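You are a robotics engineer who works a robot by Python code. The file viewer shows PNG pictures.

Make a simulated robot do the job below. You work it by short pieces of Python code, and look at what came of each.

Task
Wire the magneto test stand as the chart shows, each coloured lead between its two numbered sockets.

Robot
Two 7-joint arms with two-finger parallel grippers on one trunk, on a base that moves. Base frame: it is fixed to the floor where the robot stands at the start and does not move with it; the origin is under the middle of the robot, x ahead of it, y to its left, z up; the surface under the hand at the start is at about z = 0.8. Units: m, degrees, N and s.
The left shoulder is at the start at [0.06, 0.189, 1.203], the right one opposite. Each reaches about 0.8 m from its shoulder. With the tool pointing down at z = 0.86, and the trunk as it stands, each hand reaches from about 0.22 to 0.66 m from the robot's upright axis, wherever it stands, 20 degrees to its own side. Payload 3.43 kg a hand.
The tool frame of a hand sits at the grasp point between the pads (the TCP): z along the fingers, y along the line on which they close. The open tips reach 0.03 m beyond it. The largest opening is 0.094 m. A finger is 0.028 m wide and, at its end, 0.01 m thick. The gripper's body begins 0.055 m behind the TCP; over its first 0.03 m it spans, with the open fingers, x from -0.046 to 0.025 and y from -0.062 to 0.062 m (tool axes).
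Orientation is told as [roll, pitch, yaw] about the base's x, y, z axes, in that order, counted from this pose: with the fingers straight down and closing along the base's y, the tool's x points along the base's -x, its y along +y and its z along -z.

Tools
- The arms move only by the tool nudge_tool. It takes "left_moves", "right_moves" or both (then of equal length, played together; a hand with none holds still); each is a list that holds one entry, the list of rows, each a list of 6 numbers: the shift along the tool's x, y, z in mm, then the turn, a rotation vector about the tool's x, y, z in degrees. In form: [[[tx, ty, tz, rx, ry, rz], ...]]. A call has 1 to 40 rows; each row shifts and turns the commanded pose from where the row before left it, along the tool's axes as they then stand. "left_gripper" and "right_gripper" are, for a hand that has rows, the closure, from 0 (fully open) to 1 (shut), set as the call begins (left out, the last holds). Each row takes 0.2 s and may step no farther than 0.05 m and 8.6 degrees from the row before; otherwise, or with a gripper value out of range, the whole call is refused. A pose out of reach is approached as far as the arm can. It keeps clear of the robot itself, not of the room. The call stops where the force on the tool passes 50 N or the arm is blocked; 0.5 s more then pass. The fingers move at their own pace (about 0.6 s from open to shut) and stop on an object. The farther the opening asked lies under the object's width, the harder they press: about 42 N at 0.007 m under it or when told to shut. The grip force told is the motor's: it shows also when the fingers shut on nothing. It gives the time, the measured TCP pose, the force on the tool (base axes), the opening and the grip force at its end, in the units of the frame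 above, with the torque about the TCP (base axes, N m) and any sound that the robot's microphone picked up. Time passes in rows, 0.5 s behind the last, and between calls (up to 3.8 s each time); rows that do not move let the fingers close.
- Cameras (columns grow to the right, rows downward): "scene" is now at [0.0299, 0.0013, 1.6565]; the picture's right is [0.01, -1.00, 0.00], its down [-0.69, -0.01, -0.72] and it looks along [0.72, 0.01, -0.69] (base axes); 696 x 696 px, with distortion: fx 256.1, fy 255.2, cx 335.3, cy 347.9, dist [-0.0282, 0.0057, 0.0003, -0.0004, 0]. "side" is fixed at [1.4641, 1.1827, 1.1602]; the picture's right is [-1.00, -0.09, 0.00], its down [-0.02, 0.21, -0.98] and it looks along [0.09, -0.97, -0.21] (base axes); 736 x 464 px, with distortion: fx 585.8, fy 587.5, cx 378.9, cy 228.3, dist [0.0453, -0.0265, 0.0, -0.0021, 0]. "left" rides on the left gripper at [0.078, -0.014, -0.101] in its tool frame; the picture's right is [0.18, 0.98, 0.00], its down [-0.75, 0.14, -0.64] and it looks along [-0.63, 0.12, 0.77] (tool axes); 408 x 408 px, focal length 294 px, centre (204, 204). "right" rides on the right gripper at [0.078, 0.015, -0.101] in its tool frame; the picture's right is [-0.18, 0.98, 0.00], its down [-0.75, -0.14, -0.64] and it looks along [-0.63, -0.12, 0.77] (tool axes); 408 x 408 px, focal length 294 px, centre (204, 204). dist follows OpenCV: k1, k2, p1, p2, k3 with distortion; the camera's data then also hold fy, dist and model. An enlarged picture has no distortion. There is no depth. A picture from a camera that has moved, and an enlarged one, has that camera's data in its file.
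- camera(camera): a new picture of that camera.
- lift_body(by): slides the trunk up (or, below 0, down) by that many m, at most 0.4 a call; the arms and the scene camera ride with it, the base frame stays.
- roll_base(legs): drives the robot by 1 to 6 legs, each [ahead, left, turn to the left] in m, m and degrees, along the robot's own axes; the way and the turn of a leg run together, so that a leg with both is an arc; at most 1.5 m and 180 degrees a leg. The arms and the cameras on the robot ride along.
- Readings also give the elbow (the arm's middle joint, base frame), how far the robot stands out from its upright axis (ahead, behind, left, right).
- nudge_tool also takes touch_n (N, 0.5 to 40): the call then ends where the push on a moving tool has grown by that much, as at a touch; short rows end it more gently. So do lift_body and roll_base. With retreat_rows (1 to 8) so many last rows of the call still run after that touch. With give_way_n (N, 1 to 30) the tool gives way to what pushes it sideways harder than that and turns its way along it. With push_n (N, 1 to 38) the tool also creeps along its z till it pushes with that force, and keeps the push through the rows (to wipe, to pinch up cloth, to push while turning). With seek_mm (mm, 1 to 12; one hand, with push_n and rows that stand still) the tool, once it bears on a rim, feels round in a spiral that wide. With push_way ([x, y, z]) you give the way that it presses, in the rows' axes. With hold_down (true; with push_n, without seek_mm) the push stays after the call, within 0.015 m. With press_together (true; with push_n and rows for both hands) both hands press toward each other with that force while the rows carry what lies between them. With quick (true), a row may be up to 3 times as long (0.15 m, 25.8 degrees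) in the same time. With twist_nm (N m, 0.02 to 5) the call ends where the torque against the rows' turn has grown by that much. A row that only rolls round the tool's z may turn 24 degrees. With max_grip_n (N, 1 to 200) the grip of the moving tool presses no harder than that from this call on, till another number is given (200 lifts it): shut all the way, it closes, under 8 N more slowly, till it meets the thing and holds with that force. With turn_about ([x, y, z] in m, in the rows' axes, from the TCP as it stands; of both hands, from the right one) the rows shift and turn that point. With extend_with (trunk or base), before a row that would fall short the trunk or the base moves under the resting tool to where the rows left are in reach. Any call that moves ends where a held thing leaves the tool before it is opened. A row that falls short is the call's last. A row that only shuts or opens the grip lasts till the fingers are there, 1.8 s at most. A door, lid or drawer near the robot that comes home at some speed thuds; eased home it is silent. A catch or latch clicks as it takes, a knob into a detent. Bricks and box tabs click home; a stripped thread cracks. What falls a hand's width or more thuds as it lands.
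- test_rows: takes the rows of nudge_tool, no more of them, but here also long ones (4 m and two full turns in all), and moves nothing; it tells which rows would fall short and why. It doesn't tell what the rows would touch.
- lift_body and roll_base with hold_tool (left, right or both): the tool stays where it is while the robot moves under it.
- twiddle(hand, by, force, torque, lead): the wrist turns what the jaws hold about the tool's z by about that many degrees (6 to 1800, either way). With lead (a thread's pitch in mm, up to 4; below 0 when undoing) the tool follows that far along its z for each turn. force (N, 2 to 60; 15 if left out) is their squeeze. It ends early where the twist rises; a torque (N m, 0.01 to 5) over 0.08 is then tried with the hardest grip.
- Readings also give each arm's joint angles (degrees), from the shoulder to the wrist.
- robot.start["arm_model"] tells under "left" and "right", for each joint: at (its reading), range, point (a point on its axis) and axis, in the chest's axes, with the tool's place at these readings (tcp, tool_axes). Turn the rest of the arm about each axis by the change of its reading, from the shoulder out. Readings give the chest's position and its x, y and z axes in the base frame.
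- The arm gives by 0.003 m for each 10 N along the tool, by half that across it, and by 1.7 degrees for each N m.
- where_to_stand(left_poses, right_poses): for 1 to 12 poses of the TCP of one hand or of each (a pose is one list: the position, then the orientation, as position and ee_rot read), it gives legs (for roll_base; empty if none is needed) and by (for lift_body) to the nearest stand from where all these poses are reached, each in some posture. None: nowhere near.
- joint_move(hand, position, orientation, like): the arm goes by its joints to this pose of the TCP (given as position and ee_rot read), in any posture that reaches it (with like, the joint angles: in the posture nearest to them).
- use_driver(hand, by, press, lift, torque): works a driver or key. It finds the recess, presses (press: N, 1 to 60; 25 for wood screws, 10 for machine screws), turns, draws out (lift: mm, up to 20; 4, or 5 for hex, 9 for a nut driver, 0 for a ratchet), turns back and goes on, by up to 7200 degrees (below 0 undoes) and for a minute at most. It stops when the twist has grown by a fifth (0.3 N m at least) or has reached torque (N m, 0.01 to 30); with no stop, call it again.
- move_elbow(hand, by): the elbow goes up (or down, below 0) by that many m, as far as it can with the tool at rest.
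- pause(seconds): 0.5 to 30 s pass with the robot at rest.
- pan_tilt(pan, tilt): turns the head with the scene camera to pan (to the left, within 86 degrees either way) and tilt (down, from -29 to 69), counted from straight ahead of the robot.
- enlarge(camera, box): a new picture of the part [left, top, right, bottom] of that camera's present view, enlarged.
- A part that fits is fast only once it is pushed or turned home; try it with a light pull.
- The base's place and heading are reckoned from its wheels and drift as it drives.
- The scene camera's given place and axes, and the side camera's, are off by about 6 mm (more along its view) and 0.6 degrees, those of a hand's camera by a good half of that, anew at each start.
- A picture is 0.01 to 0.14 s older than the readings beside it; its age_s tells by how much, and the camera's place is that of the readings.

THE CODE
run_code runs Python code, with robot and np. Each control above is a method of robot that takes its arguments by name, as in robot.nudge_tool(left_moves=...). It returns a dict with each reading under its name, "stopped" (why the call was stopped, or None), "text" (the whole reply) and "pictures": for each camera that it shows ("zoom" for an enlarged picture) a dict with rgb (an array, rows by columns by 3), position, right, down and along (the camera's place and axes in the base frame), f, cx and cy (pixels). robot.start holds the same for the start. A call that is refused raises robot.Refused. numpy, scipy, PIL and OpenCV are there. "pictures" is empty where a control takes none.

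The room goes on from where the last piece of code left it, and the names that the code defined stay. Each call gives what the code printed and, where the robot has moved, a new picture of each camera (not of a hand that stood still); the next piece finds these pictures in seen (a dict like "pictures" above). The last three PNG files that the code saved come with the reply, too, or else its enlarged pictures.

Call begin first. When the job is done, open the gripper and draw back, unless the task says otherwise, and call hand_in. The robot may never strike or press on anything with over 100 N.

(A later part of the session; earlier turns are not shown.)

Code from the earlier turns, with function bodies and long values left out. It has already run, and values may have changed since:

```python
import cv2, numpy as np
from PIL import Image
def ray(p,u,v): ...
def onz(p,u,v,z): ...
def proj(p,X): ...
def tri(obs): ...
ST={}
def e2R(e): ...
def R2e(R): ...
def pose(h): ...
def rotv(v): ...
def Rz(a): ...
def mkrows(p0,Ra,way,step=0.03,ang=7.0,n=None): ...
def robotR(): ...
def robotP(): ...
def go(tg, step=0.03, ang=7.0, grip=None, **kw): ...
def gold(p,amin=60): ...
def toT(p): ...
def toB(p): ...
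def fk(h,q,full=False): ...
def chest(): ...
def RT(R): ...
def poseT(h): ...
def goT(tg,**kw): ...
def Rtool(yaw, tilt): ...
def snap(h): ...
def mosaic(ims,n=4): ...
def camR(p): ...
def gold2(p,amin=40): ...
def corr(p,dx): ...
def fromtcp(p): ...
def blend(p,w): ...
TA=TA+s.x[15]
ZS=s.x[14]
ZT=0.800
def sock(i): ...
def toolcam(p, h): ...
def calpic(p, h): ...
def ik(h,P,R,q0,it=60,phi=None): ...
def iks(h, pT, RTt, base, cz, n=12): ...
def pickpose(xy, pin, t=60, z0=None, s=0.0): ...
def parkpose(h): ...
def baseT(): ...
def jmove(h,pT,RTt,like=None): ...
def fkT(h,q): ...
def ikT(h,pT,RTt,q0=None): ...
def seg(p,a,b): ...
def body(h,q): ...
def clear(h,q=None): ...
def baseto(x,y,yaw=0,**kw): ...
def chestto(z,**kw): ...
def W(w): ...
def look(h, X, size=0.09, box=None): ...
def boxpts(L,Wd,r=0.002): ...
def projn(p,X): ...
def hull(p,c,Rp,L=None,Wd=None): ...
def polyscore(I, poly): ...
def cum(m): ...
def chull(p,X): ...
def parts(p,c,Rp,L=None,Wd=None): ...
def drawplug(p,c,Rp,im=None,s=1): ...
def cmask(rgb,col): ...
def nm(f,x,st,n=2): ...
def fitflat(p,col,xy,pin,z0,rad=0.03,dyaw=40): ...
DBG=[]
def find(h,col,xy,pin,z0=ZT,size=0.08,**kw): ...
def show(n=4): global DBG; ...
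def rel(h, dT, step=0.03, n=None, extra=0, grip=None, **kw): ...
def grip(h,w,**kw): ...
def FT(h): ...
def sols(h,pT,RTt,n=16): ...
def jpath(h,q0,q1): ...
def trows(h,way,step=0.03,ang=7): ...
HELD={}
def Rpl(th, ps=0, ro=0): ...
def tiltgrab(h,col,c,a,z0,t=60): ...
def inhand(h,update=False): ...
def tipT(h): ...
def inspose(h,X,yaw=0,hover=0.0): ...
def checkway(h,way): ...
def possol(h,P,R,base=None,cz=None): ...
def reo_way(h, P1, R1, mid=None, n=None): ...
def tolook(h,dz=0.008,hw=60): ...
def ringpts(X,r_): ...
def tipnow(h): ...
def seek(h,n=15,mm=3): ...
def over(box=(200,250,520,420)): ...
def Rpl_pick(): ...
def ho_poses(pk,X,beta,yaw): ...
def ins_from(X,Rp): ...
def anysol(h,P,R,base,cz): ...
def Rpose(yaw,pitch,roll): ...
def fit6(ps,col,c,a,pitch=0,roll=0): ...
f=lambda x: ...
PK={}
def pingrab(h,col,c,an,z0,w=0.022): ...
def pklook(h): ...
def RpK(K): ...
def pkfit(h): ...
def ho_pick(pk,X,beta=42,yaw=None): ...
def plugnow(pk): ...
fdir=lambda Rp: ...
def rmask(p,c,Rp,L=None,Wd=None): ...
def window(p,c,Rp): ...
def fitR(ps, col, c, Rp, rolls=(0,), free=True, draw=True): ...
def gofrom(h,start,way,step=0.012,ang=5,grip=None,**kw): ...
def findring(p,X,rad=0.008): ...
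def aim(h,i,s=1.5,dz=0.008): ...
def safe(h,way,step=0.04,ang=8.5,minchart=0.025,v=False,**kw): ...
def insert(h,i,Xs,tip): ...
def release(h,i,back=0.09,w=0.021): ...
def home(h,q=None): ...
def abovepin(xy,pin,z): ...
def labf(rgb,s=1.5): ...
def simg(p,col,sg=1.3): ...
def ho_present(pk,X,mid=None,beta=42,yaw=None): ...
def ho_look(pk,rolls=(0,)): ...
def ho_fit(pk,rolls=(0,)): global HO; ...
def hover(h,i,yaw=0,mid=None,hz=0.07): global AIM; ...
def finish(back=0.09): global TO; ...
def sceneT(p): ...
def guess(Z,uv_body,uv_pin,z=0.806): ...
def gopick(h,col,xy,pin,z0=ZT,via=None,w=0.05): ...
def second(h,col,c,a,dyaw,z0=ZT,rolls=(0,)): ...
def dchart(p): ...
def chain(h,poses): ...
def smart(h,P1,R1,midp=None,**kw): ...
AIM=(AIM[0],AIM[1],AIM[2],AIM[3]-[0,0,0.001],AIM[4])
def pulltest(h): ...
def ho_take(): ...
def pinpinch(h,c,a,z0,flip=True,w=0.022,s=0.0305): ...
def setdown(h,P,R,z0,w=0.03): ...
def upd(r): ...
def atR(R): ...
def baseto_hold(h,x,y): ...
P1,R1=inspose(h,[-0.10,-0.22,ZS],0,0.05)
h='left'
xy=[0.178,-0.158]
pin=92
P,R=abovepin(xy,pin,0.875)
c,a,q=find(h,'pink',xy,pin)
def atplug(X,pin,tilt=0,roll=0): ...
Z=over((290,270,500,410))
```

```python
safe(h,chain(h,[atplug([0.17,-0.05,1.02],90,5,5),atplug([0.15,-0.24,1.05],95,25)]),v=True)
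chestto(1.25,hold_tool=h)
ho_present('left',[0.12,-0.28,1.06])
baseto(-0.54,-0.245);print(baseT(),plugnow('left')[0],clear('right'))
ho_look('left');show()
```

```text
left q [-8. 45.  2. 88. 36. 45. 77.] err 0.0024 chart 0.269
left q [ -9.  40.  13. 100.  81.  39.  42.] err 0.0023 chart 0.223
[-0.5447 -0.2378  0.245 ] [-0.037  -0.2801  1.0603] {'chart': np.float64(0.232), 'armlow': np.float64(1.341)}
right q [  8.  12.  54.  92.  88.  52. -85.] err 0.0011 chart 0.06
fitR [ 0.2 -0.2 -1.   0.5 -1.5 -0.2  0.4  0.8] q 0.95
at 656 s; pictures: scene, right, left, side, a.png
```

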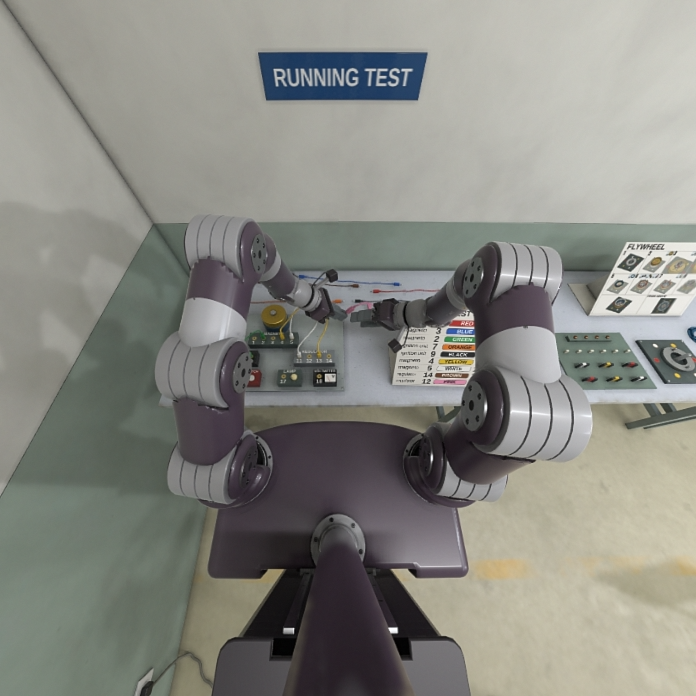

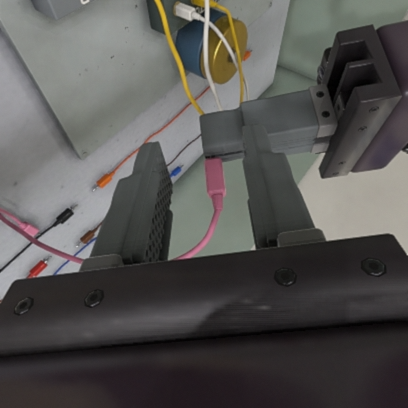

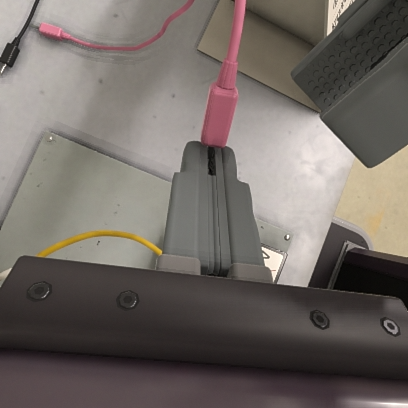

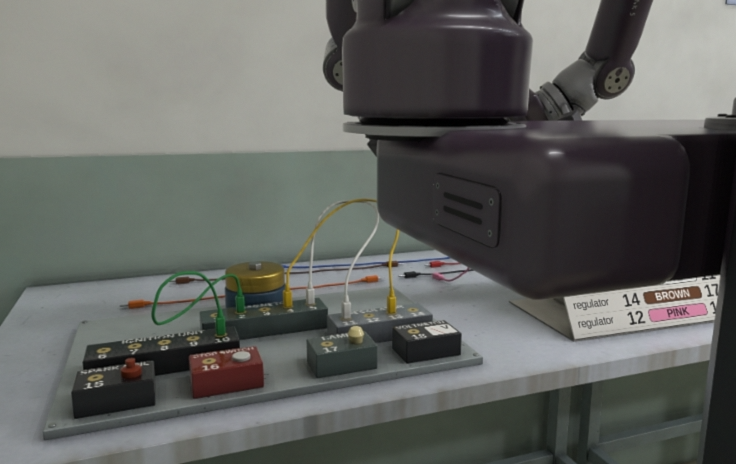

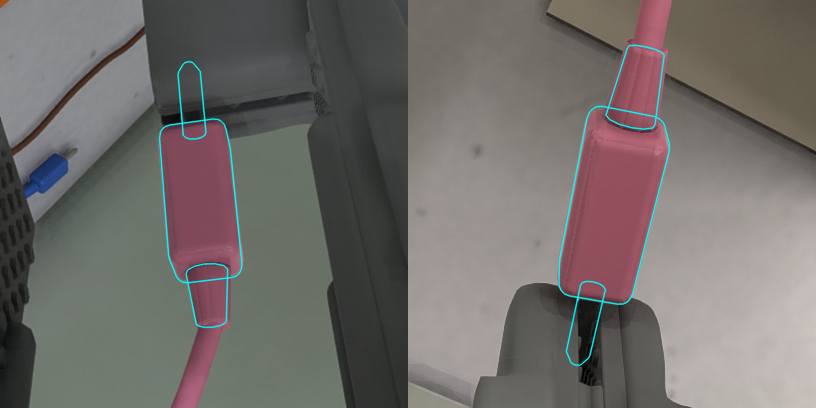

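```python
ho_take();rel('left',[0,0.02,0.06]);home('left');h='right'
P1,R1=inspose(h,[-0.08,-0.27,ZS],5,0.15);smart(h,P1,R1,v=True)
baseto_hold(h,-0.63,-0.15);chestto(1.21,hold_tool=h)
def hover2(h,i,yaw=0,front=0.04,hz=0.05,via=None):
    d=Rz(yaw)@[-front,0,0]
    ps=[inspose(h,[v[0],v[1],ZS],yaw,v[2]) for v in (via or [])]+[inspose(h,sock(i)+d,yaw,hz),inspose(h,sock(i),yaw,0.02),inspose(h,sock(i),yaw,0.016)]
    safe(h,chain(h,ps),v=True);print('F',FT(h))
    p,Xs,tip,q,im=aim(h,i,s=1);DBG.append(im);global AIM;AIM=(h,i,Xs,tip,q)
hover2(h,12,0,via=[[-0.13,-0.22,0.08]]);show()
```

```text
between fingers (along, across, turn) [ 1.3 -0.8  0.2] q 0.9
width 0.0105 [-0.8018 -0.0841 -0.1   ]
home left [ 22.  13.   3. 105.  -0.  47.   0.] [-0.1051  0.1024  1.2358]
right q [-27.   9.  48. 100.  62. -12. -42.] err 0.0017 chart 0.045
base [-0.6296 -0.1555  0.545 ] [ -9.  19.  42.  90.  52.  -2. -49.]
right q [-29.  45.  33.  79.  75. -14. -50.] err 0.0003 chart 0.145
F [-0.5382  0.0184  0.3   ]
ring-model [-0.   1.8  0. ] q 0.96 tip-ring [ 0.1 -1.7 16. ]
at 677 s; pictures: scene, right, left, side, a.png
```

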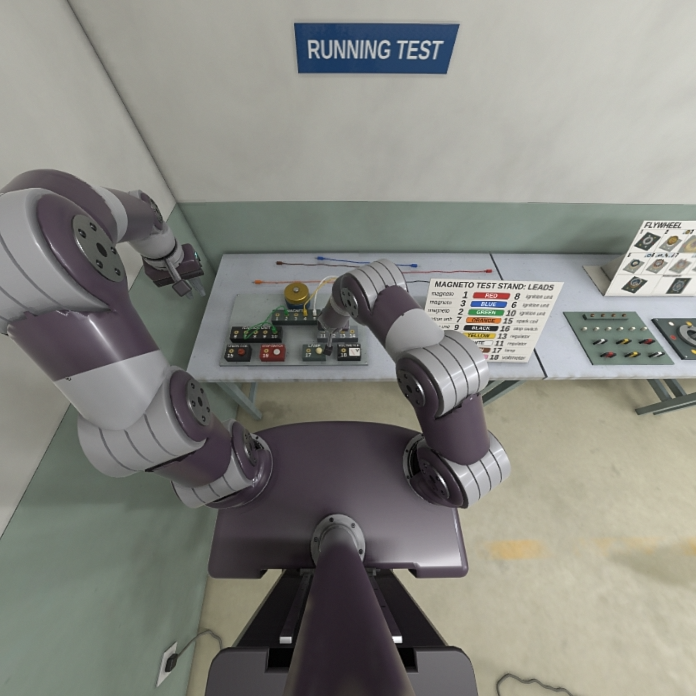

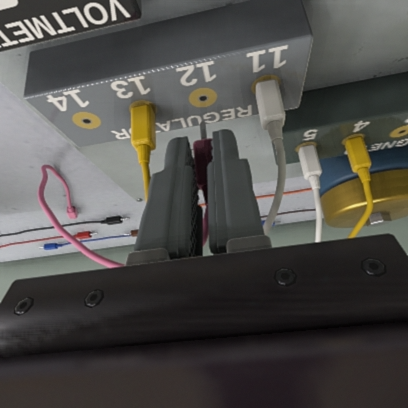

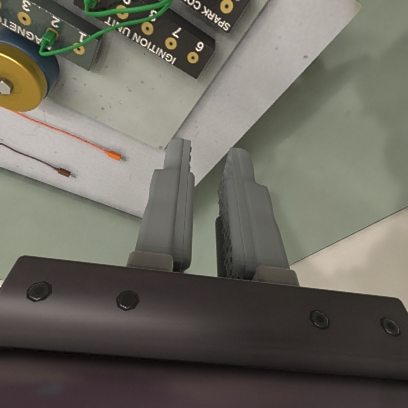

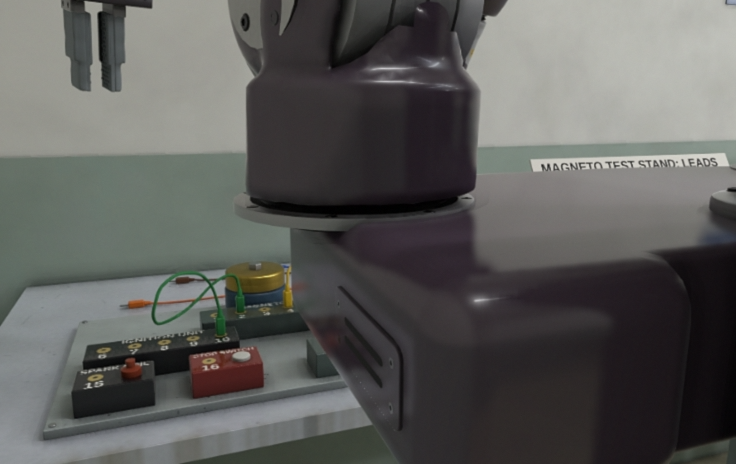

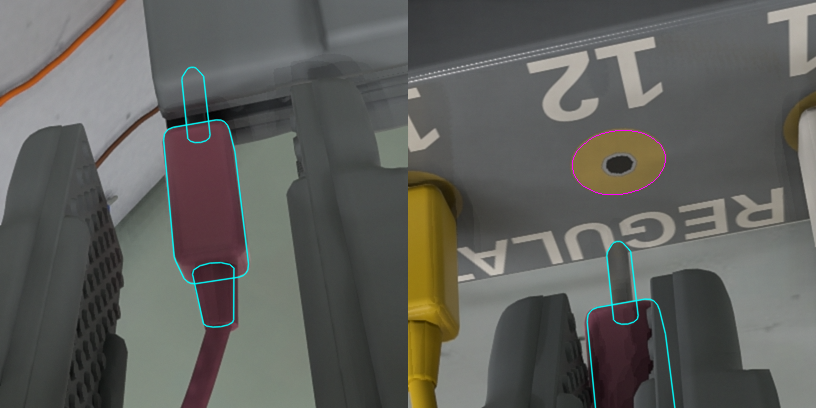

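```python
def insert(h,i,Xs,tip):
    d=Xs+[0,0,0.0045]-tip;rel(h,[d[0],d[1],0],n=1);r=rel(h,[0,0,d[2]],step=0.004,touch_n=4)
    if r['stopped']: print('touched early',FT(h))
    p,Xs2,tip,q,im=aim(h,i,s=1);DBG.append(im)
    if q>0.45 and np.linalg.norm(Xs2-Xs)<0.004:
        d=Xs2-tip;Xs=Xs2
        if np.hypot(*d[:2])>0.0004: rel(h,[d[0],d[1],0],n=1)
    z0=poseT(h)[0][2];h0=tip[2]-ZS
    r=seek(h,15,4);dep=h0+poseT(h)[0][2]-z0;w_=r.get(f'the {h} tool went since the first touch')
    print('seek: heard',r.get('heard'),'depth',round(dep*1000,1),'went',None if w_ is None else np.round(Rz(-TA)@np.array(w_)*1000,1),'tip-ring',np.round((tipnow(h)-Xs)*1000,1),(r['stopped'] or '')[30:70],FT(h))
    return r.get('heard'),dep
def leave(h,up=0.16,fx=-0.02):
    r=rel(h,[fx,0,up],step=0.01,touch_n=3)
    if r['stopped']: raise RuntimeError('felt something on the way up '+str(FT(h)))
    home(h)
finish();leave(h)
show()
Z=over((235,235,445,385));Image.fromarray(Z['rgb']).save('b.png')
```

```text
ring-model [-1.4  2.2  0. ] q 0.95 tip-ring [-0.  -0.   4.4]
seek: heard snap depth -15.6 went [-1.1  0.5 -6.2] tip-ring [  1.4  -0.3 -14.7]  it sank and bears again, or is held fro [-0.2562  0.6591  2.4   ]
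pull Fz [3.45, -0.03, -1.93] rose 0.8 None press 10.32 dz 0.0 None
done 12 pink [-34.  30.  41.  88.  72. -18. -41.]
home right [ 15.  18.  -7. 110.  -0.  47.   0.] [-0.1715 -0.4492  1.2016]
at 702 s; pictures: scene, right, side, a.png, b.png
```

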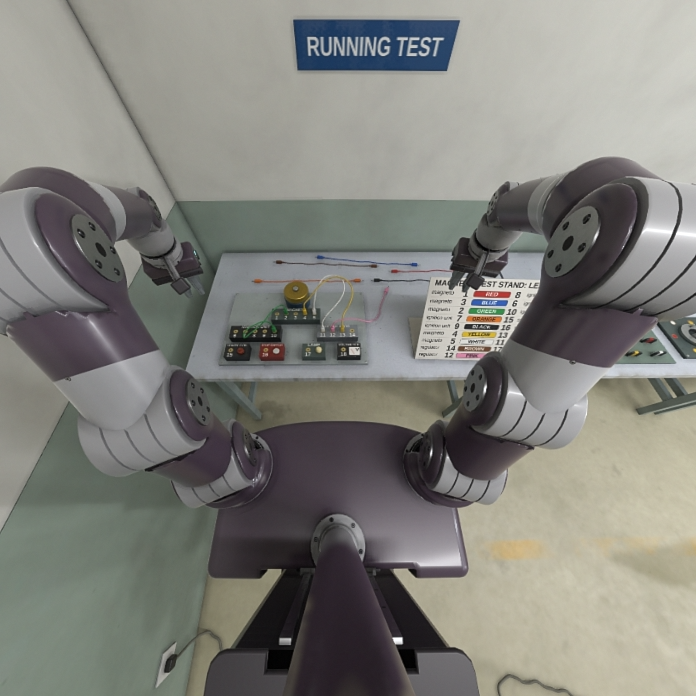

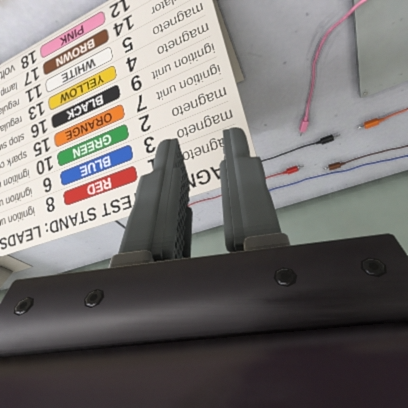

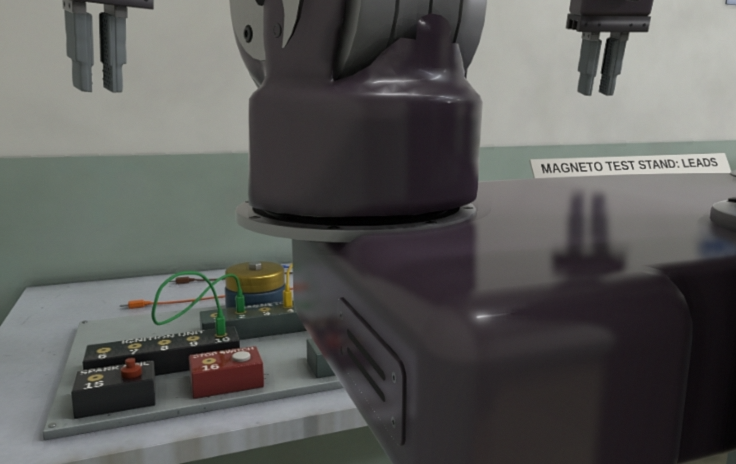

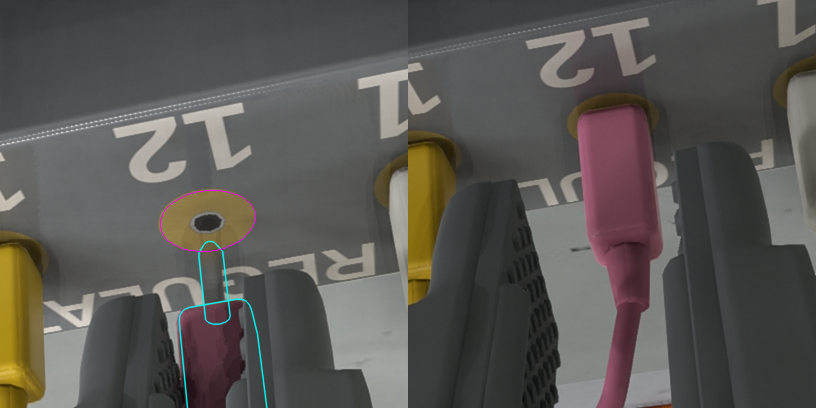

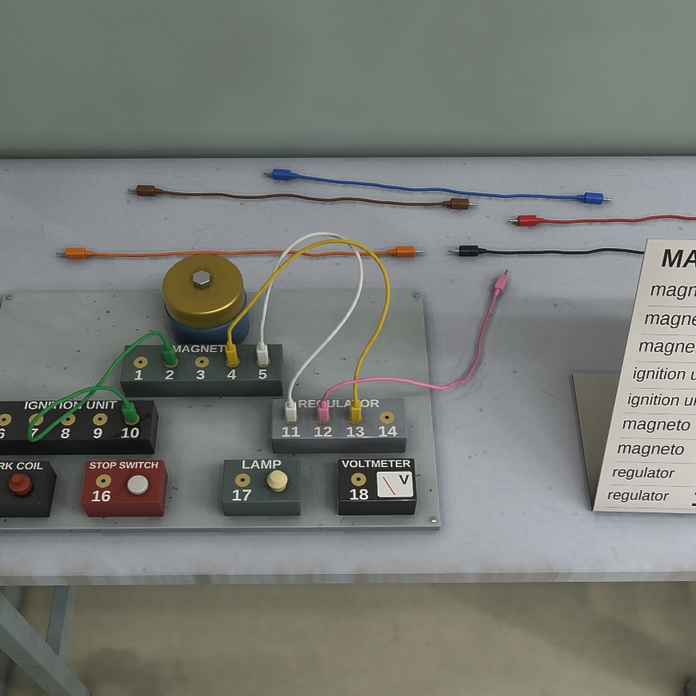

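```python
xy,pin=guess(Z,(501,285),(507,270));print(xy,pin)
baseto(-0.41,-0.15);h='right'
P,R=abovepin(xy,pin,0.875)
safe(h,chain(h,[([0.13,-0.36,1.12],Rtool(pin,0)),(P+[0,0,0.1],R),(P,R)]),v=True,grip={h:W(0.04)})
c,a,q=find(h,'pink',xy,pin);assert q>0.85
pingrab(h,'pink',c,[a,0,0],ZT,w=0.018);assert 0.001<ST[h+'_width']<0.004
safe(h,chain(h,[atplug([0.13,-0.36,0.86],a),atplug([0.07,-0.35,0.95],-60,10),atplug([0.03,-0.33,1.0],-90,25)]),v=True)
DBG.append(robot.camera(camera=h)['pictures'][h]['rgb'])
baseto_hold(h,-0.52,-0.22)
ho_present('right',[-0.01,-0.26,1.04])
baseto(-0.65,-0.22);print(baseT(),plugnow('right')[0],clear('right'))
ho_look('right');show()
```

```text
[ 0.156  -0.3785] -21.784385727220297
Traceback (most recent call last):
  File "code82", line 5, in <module>
    safe(h,chain(h,[([0.13,-0.36,1.12],Rtool(pin,0)),(P+[0,0,0.1],R),(P,R)]),v=True,grip={h:W(0.04)})
    ~~~~^^^^^^^^^^^^^^^^^^^^^^^^^^^^^^^^^^^^^^^^^^^^^^^^^^^^^^^^^^^^^^^^^^^^^^^^^^^^^^^^^^^^^^^^^^^^^
  File "code47", line 11, in safe
    if 'every row is in reach' not in t or mc<minchart: raise RuntimeError(f'{h} chart {mc} q {np.round(q)} {t[:260]}')
                                                        ^^^^^^^^^^^^^^^^^^^^^^^^^^^^^^^^^^^^^^^^^^^^^^^^^^^^^^^^^^^^^^^
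RuntimeError: right chart 0.122 q [ 6. 82. -9. 63. -0. 44. 16.] right hand would fall short: row 6 (row 6: joint 6 at its end (1 is at the shoulder); short by 0.019 m and 2.0 degrees; another posture of the arm reaches the last pose; with extend_with the robot looks for a place from which the rows are in reach)
at 705 s; pictures: scene, right, left, side
```

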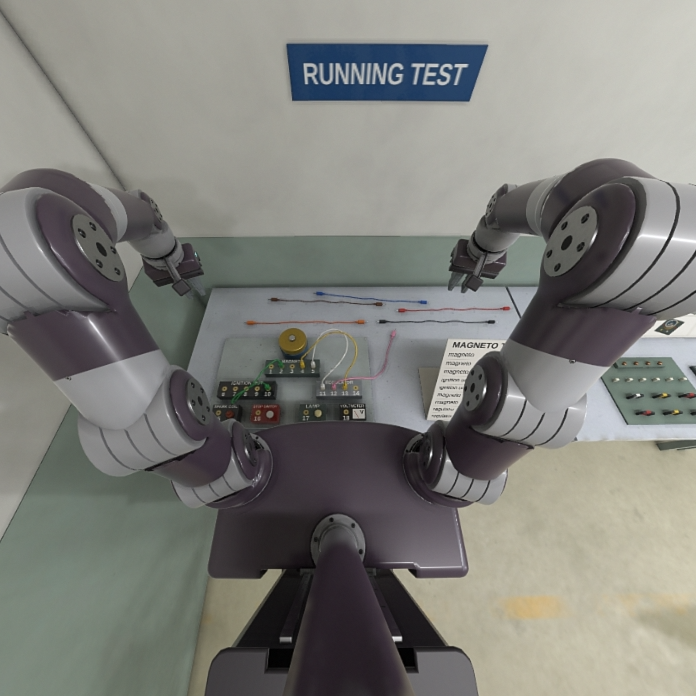

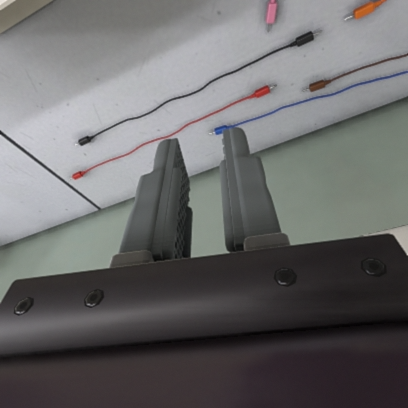

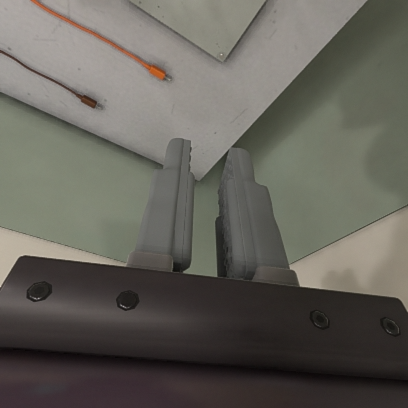

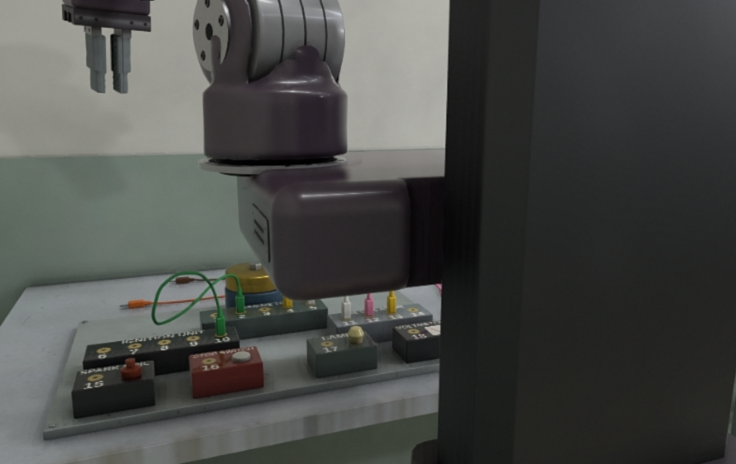

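```python
def lean(R,d): return rotv([0,-d,0])@R
def descend(h,xy,pin,z0=ZT,w=0.04,off=(-0.03,0),R=None,zh=1.10):
    P,R_=abovepin(xy,pin,z0+0.075);R=R_ if R is None else R;last=None
    for l1,l2 in ((12,4),(22,10),(30,15)):
        try: return safe(h,chain(h,[([P[0]+off[0],P[1]+off[1],zh],lean(R,l1)),(P+[0,0,0.08],lean(R,l2)),(P,R)]),v=True,grip={h:W(w)})
        except RuntimeError as e:
            last=e
            if 'did not arrive' in str(e): raise
    raise last
descend(h,xy,pin)
c,a,q=find(h,'pink',xy,pin);assert q>0.85
pingrab(h,'pink',c,[a,0,0],ZT,w=0.018);assert 0.001<ST[h+'_width']<0.004
safe(h,chain(h,[atplug([0.13,-0.36,0.86],a),atplug([0.07,-0.35,0.95],-60,10),atplug([0.03,-0.33,1.0],-90,25)]),v=True)
DBG.append(robot.camera(camera=h)['pictures'][h]['rgb'])
baseto_hold(h,-0.52,-0.22)
ho_present('right',[-0.01,-0.26,1.04])
baseto(-0.65,-0.22);print(baseT(),plugnow('right')[0],clear('right'))
ho_look('right');show()
```

```text
right q [ 6. 77. -2. 60.  0. 44. 16.] err 0.0019 chart 0.112
find pink [ 0.1565 -0.3693  0.806 ] -24.3 q 0.95
touch True dz 0.0005 [-0.0403 -0.0915  0.6   ]
width 0.0021 42.3 [ 0.3551  0.0622 -0.1   ]
Traceback (most recent call last):
  File "code83", line 14, in <module>
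    safe(h,chain(h,[atplug([0.13,-0.36,0.86],a),atplug([0.07,-0.35,0.95],-60,10),atplug([0.03,-0.33,1.0],-90,25)]),v=True)
    ~~~~^^^^^^^^^^^^^^^^^^^^^^^^^^^^^^^^^^^^^^^^^^^^^^^^^^^^^^^^^^^^^^^^^^^^^^^^^^^^^^^^^^^^^^^^^^^^^^^^^^^^^^^^^^^^^^^^^^
  File "code47", line 11, in safe
    if 'every row is in reach' not in t or mc<minchart: raise RuntimeError(f'{h} chart {mc} q {np.round(q)} {t[:260]}')
                                                        ^^^^^^^^^^^^^^^^^^^^^^^^^^^^^^^^^^^^^^^^^^^^^^^^^^^^^^^^^^^^^^^
RuntimeError: right chart 0.01 q [ 18.  38.   9. 106.  38.  41.  41.] every row is in reach
at 714 s; pictures: scene, right, side, 758_zoom.png
```

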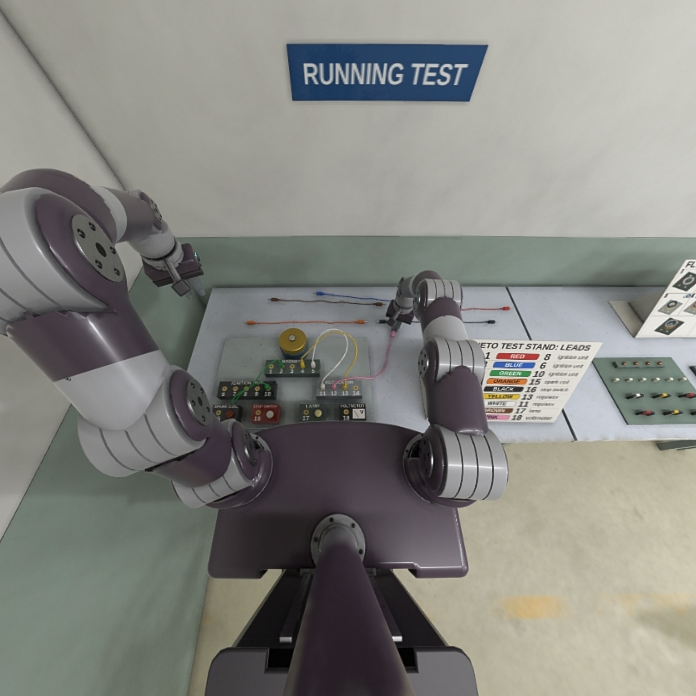

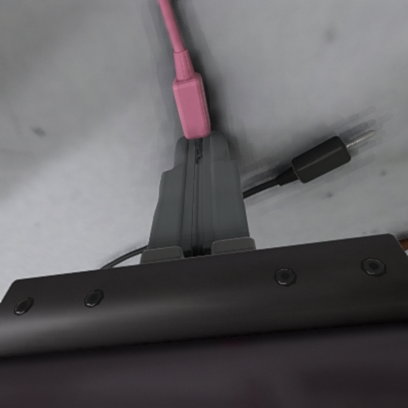

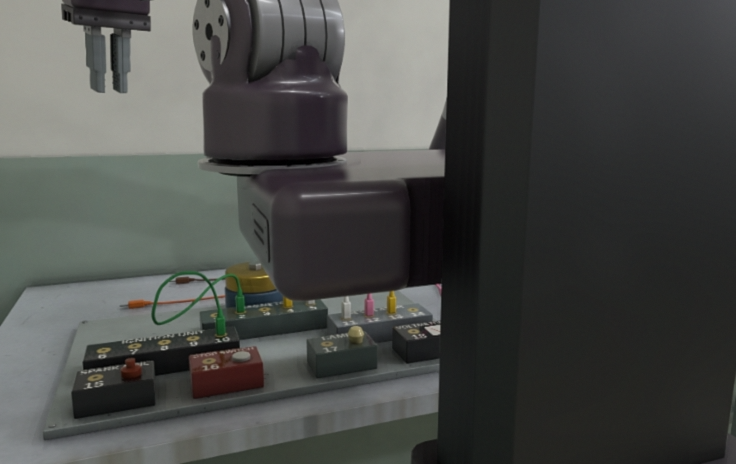

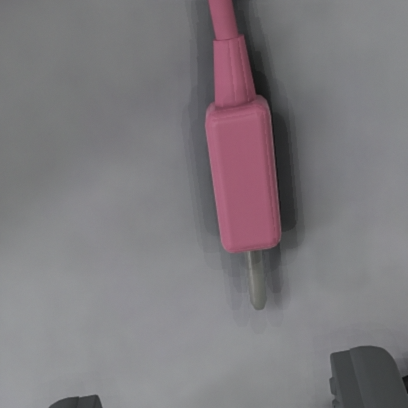

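```python
safe(h,chain(h,[atplug([0.14,-0.35,0.87],a),atplug([0.11,-0.32,0.99],-60,10,-5),atplug([0.05,-0.27,1.06],-95,30)]),v=True)
DBG.append(robot.camera(camera=h)['pictures'][h]['rgb'])
chestto(1.25,hold_tool=h)
baseto_hold(h,-0.48,-0.22)
ho_present('right',[0.03,-0.24,1.06])
baseto(-0.65,-0.22);print(baseT(),plugnow('right')[0],clear('right'))
ho_look('right');show()
```

```text
right q [ 11.  30.   9. 108.  44.  46.  49.] err 0.0014 chart 0.074
base [-0.4763 -0.2156  0.045 ] [ 1. 45.  4. 93. 45. 45. 60.]
right q [  1.  40.  13. 102.  75.  42.  38.] err 0.0004 chart 0.073
[-0.646  -0.2241  0.445 ] [-0.144  -0.2411  1.0596] {'chart': np.float64(0.119), 'armlow': np.float64(1.163)}
left q [ -3.  11.  54.  92.  99.  48. -86.] err 0.001 chart 0.32
fitR [ 0.   0.5  0.4  1.9  0.4 -0.4 -0.   0.7] q 0.87
at 731 s; pictures: scene, right, left, side, a.png
```

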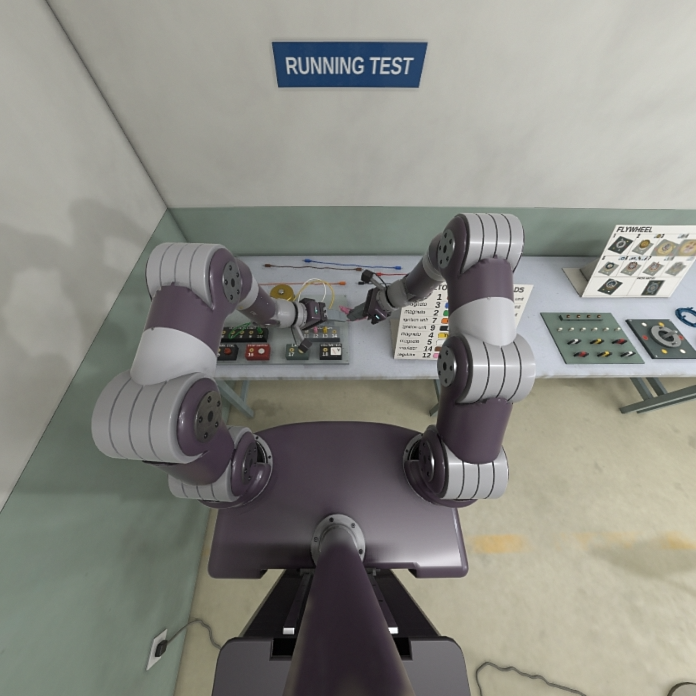

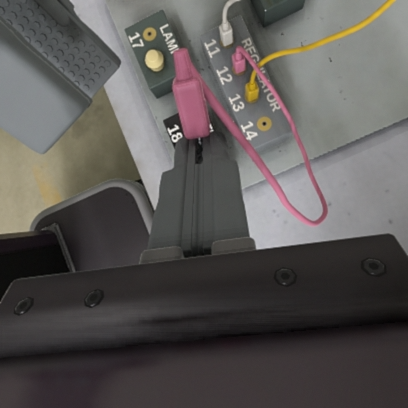

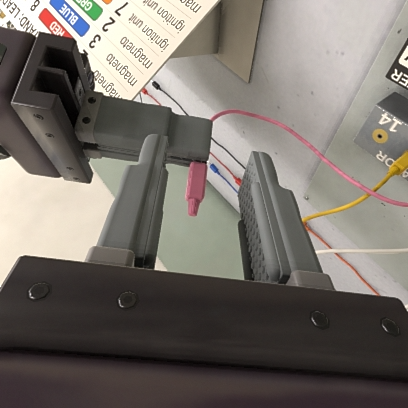

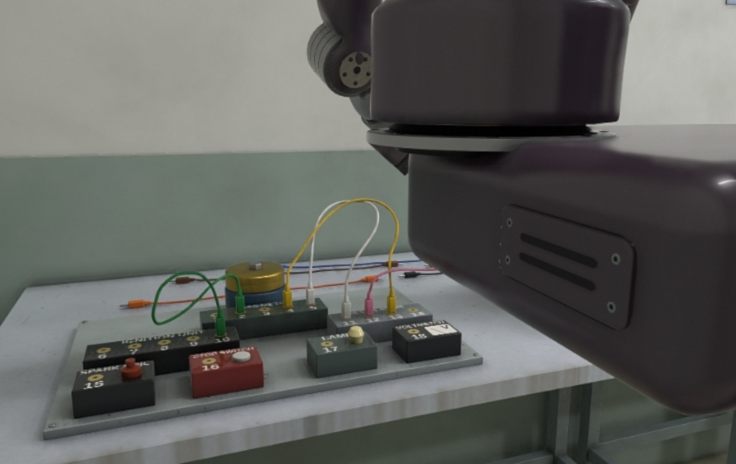

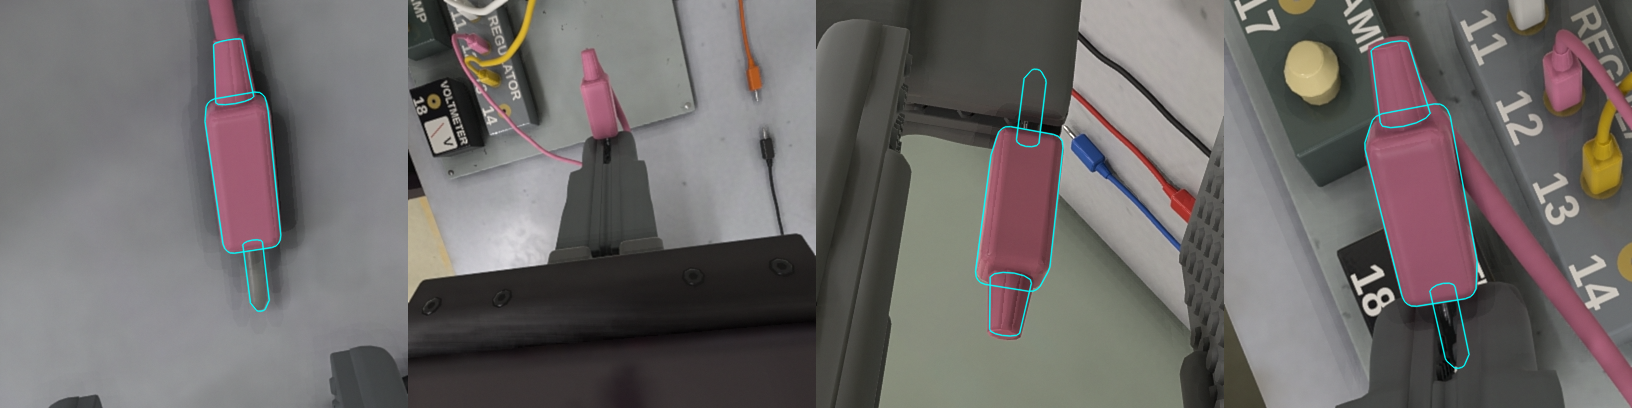

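```python
ho_take();rel('right',[0,0.02,0.05]);home('right');h='left'
P1,R1=inspose(h,[-0.18,-0.18,ZS],0,0.14);smart(h,P1,R1,v=True)
DBG.append(robot.camera(camera=h)['pictures'][h]['rgb'])
chestto(1.20,hold_tool=h);baseto_hold(h,-0.69,-0.20)
safe(h,chain(h,[inspose(h,[-0.24,-0.18,ZS],0,0.04)]),v=True)
DBG.append(robot.camera(camera=h)['pictures'][h]['rgb'])
hover2(h,18,0,hz=0.025);show()
```

```text
between fingers (along, across, turn) [0.7 1.3 0. ] q 0.7
width 0.011 [-0.5453  1.9881  0.7   ]
home right [ 15.  14.   2. 104.   0.  48.  -1.] [-0.1909 -0.514   1.2373]
left q [-28.  16.  42. 102.  62. -15. -36.] err 0.0013 chart 0.267
base [-0.6909 -0.2003  0.445 ] [-28.  31.  10. 110.  95. -13. -70.]
left q [-32.  20.  52.  92.  55. -19. -25.] err 0.0012 chart 0.267
left q [-26.  39.  37.  84.  62. -14. -38.] err 0.0013 chart 0.218
F [0.2527 0.3258 0.1   ]
ring-model [2.2 3.  0. ] q 0.89 tip-ring [-1.4 -2.8 15.8]
at 752 s; pictures: scene, right, left, side, a.png
```

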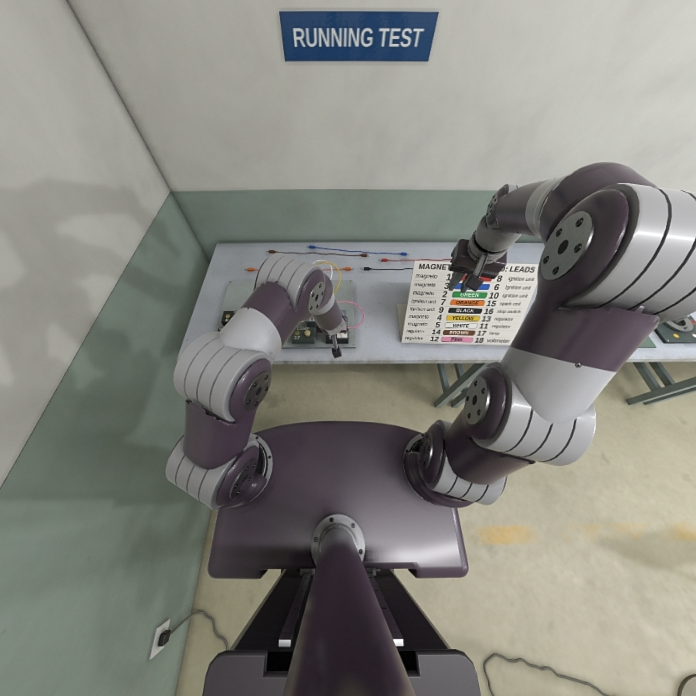

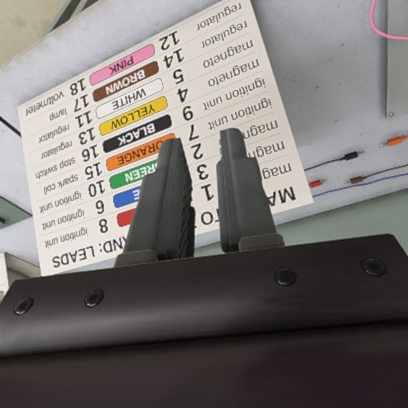

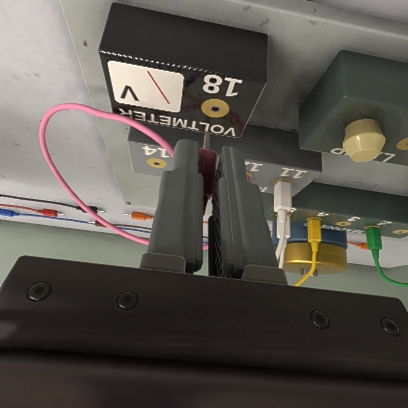

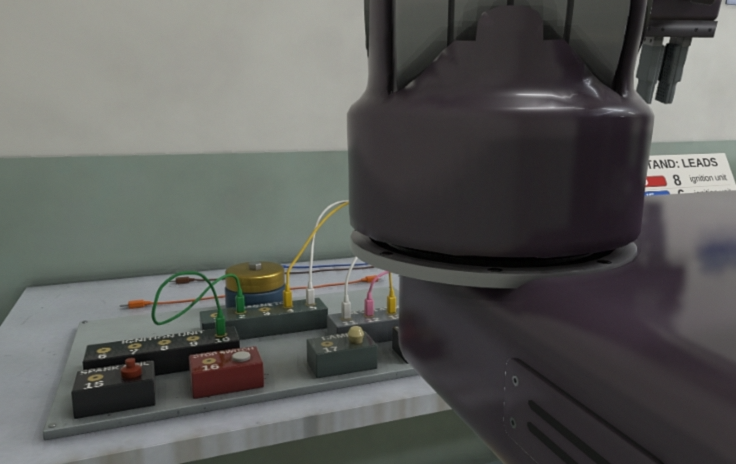

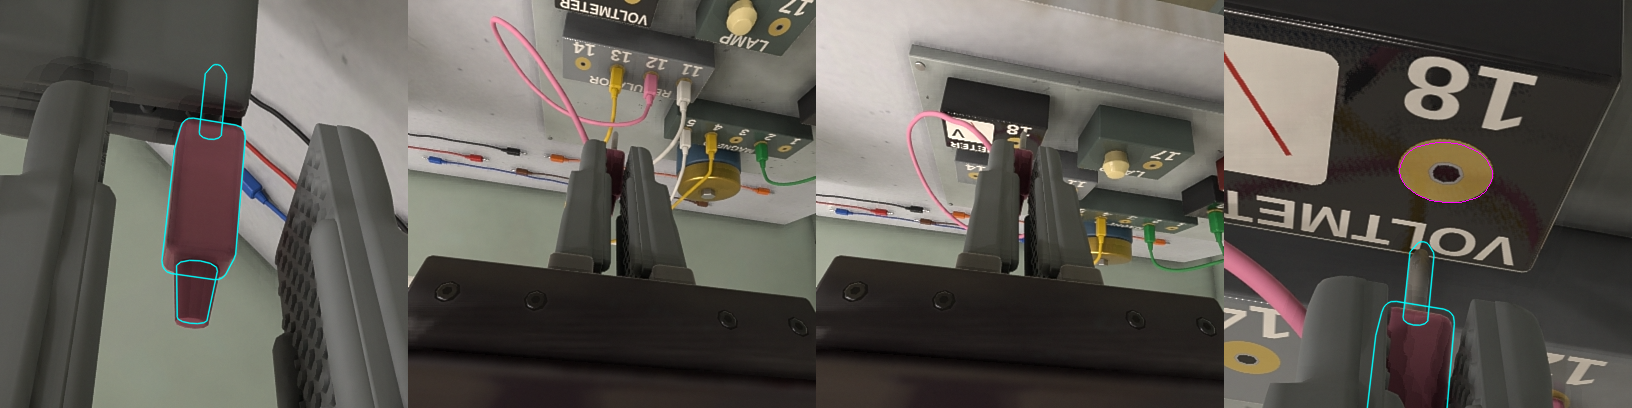

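```python
HELD[h]['c']-=Rpl(30)[:,0]*0.001
AIM=(AIM[0],AIM[1],AIM[2],AIM[3]+[0,0,0.001],AIM[4])
finish();DBG.append(robot.camera(camera=h)['pictures'][h]['rgb']);leave(h)
show()
Z=over((225,235,415,365));Image.fromarray(Z['rgb']).save('b.png')
```

```text
ring-model [1.4 2.2 0. ] q 0.82 tip-ring [ 0.9 -0.5  4.7]
seek: heard snap depth -13.0 went [ -3.6  -0.6 -13.9] tip-ring [ -3.8   0.8 -13.5] it sank and bears again, or is held from [-0.6774 -0.7944  2.6   ]
pull Fz [2.95, -0.76, -2.02] rose 3.5 None press 8.19 dz 3.3 None
done 18 pink [-30.  22.  47.  93.  55. -18. -28.]
home left [ 22.  21. -13. 113.  -0.  48.   0.] [-0.2606  0.1426  1.1916]
at 781 s; pictures: scene, left, side, a.png, b.png
```

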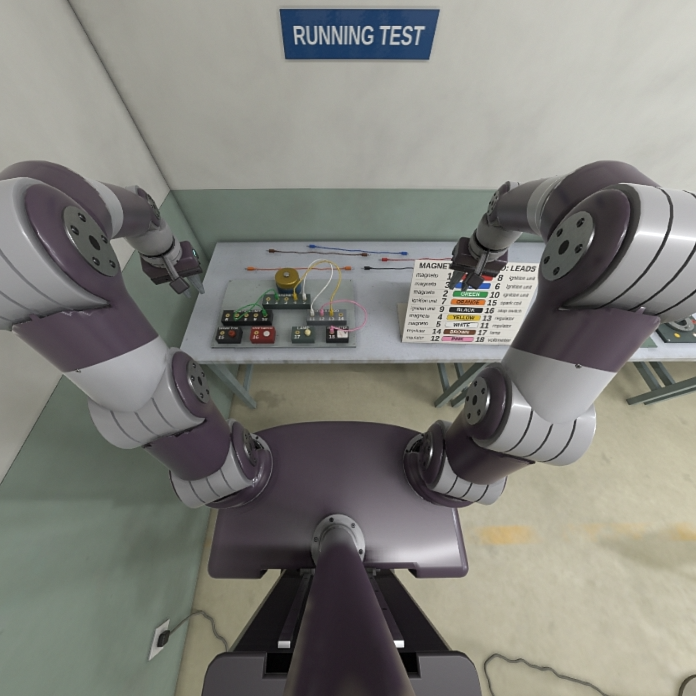

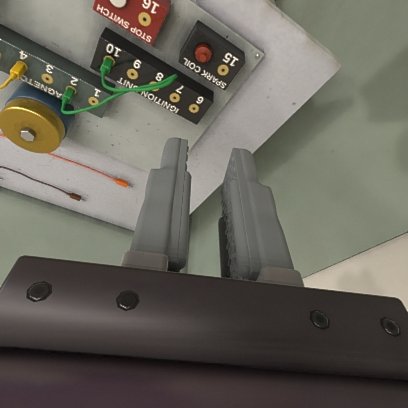

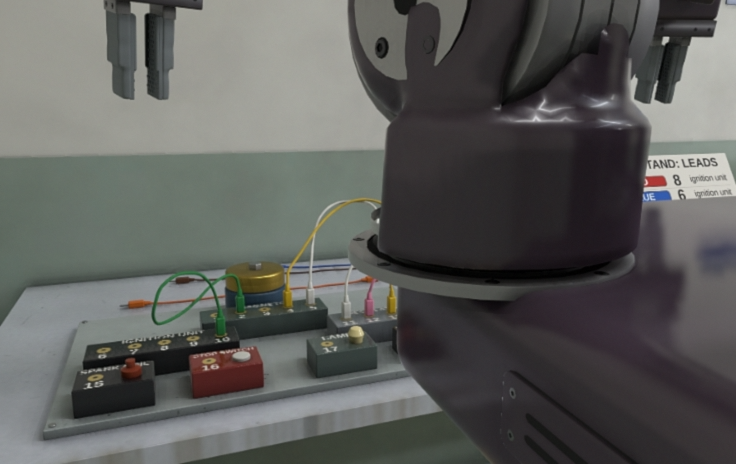

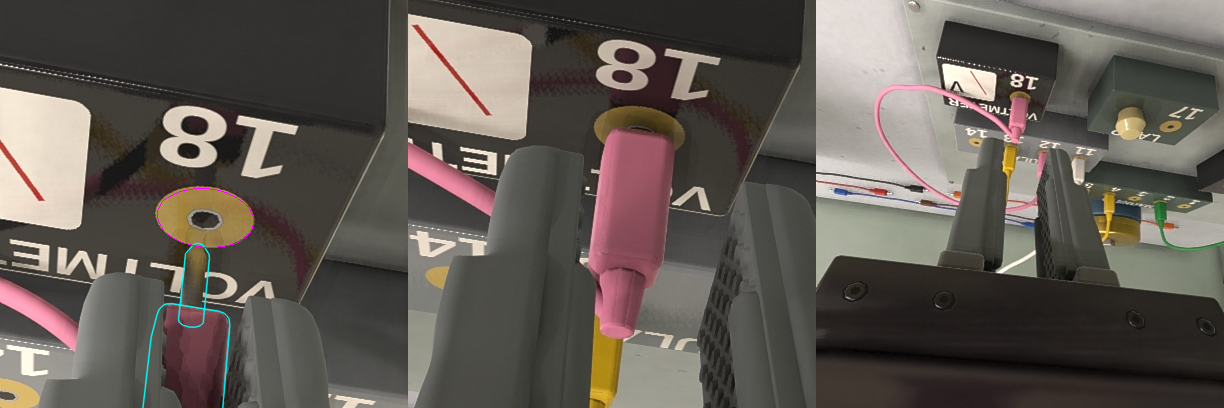

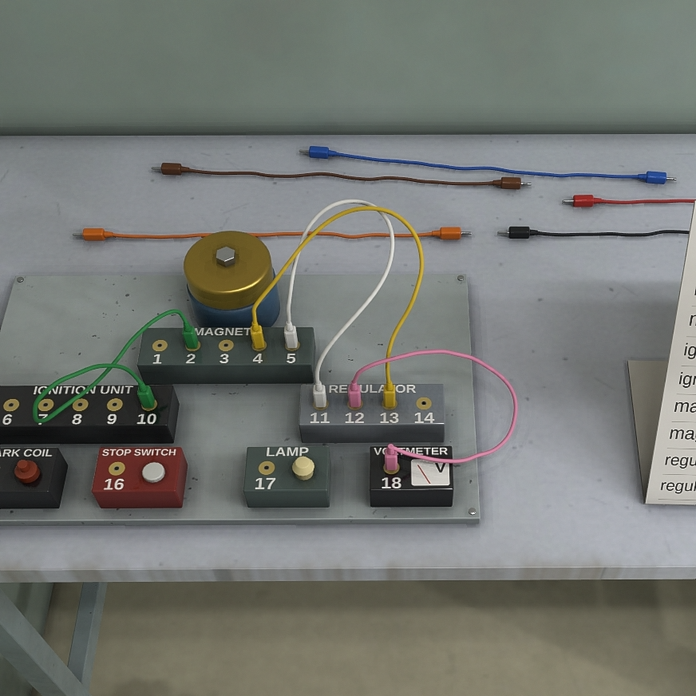

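```python
chestto(1.40);baseto(-0.55,-0.25)
def sidezoom(box): return robot.enlarge(camera='side',box=list(box))['pictures']['zoom']['rgb']
Image.fromarray(np.vstack([sidezoom((325,275,447,352)),sidezoom((205,270,327,347))])).save('b.png')
```

```text
at 786 s; pictures: scene, right, left, side, b.png
```

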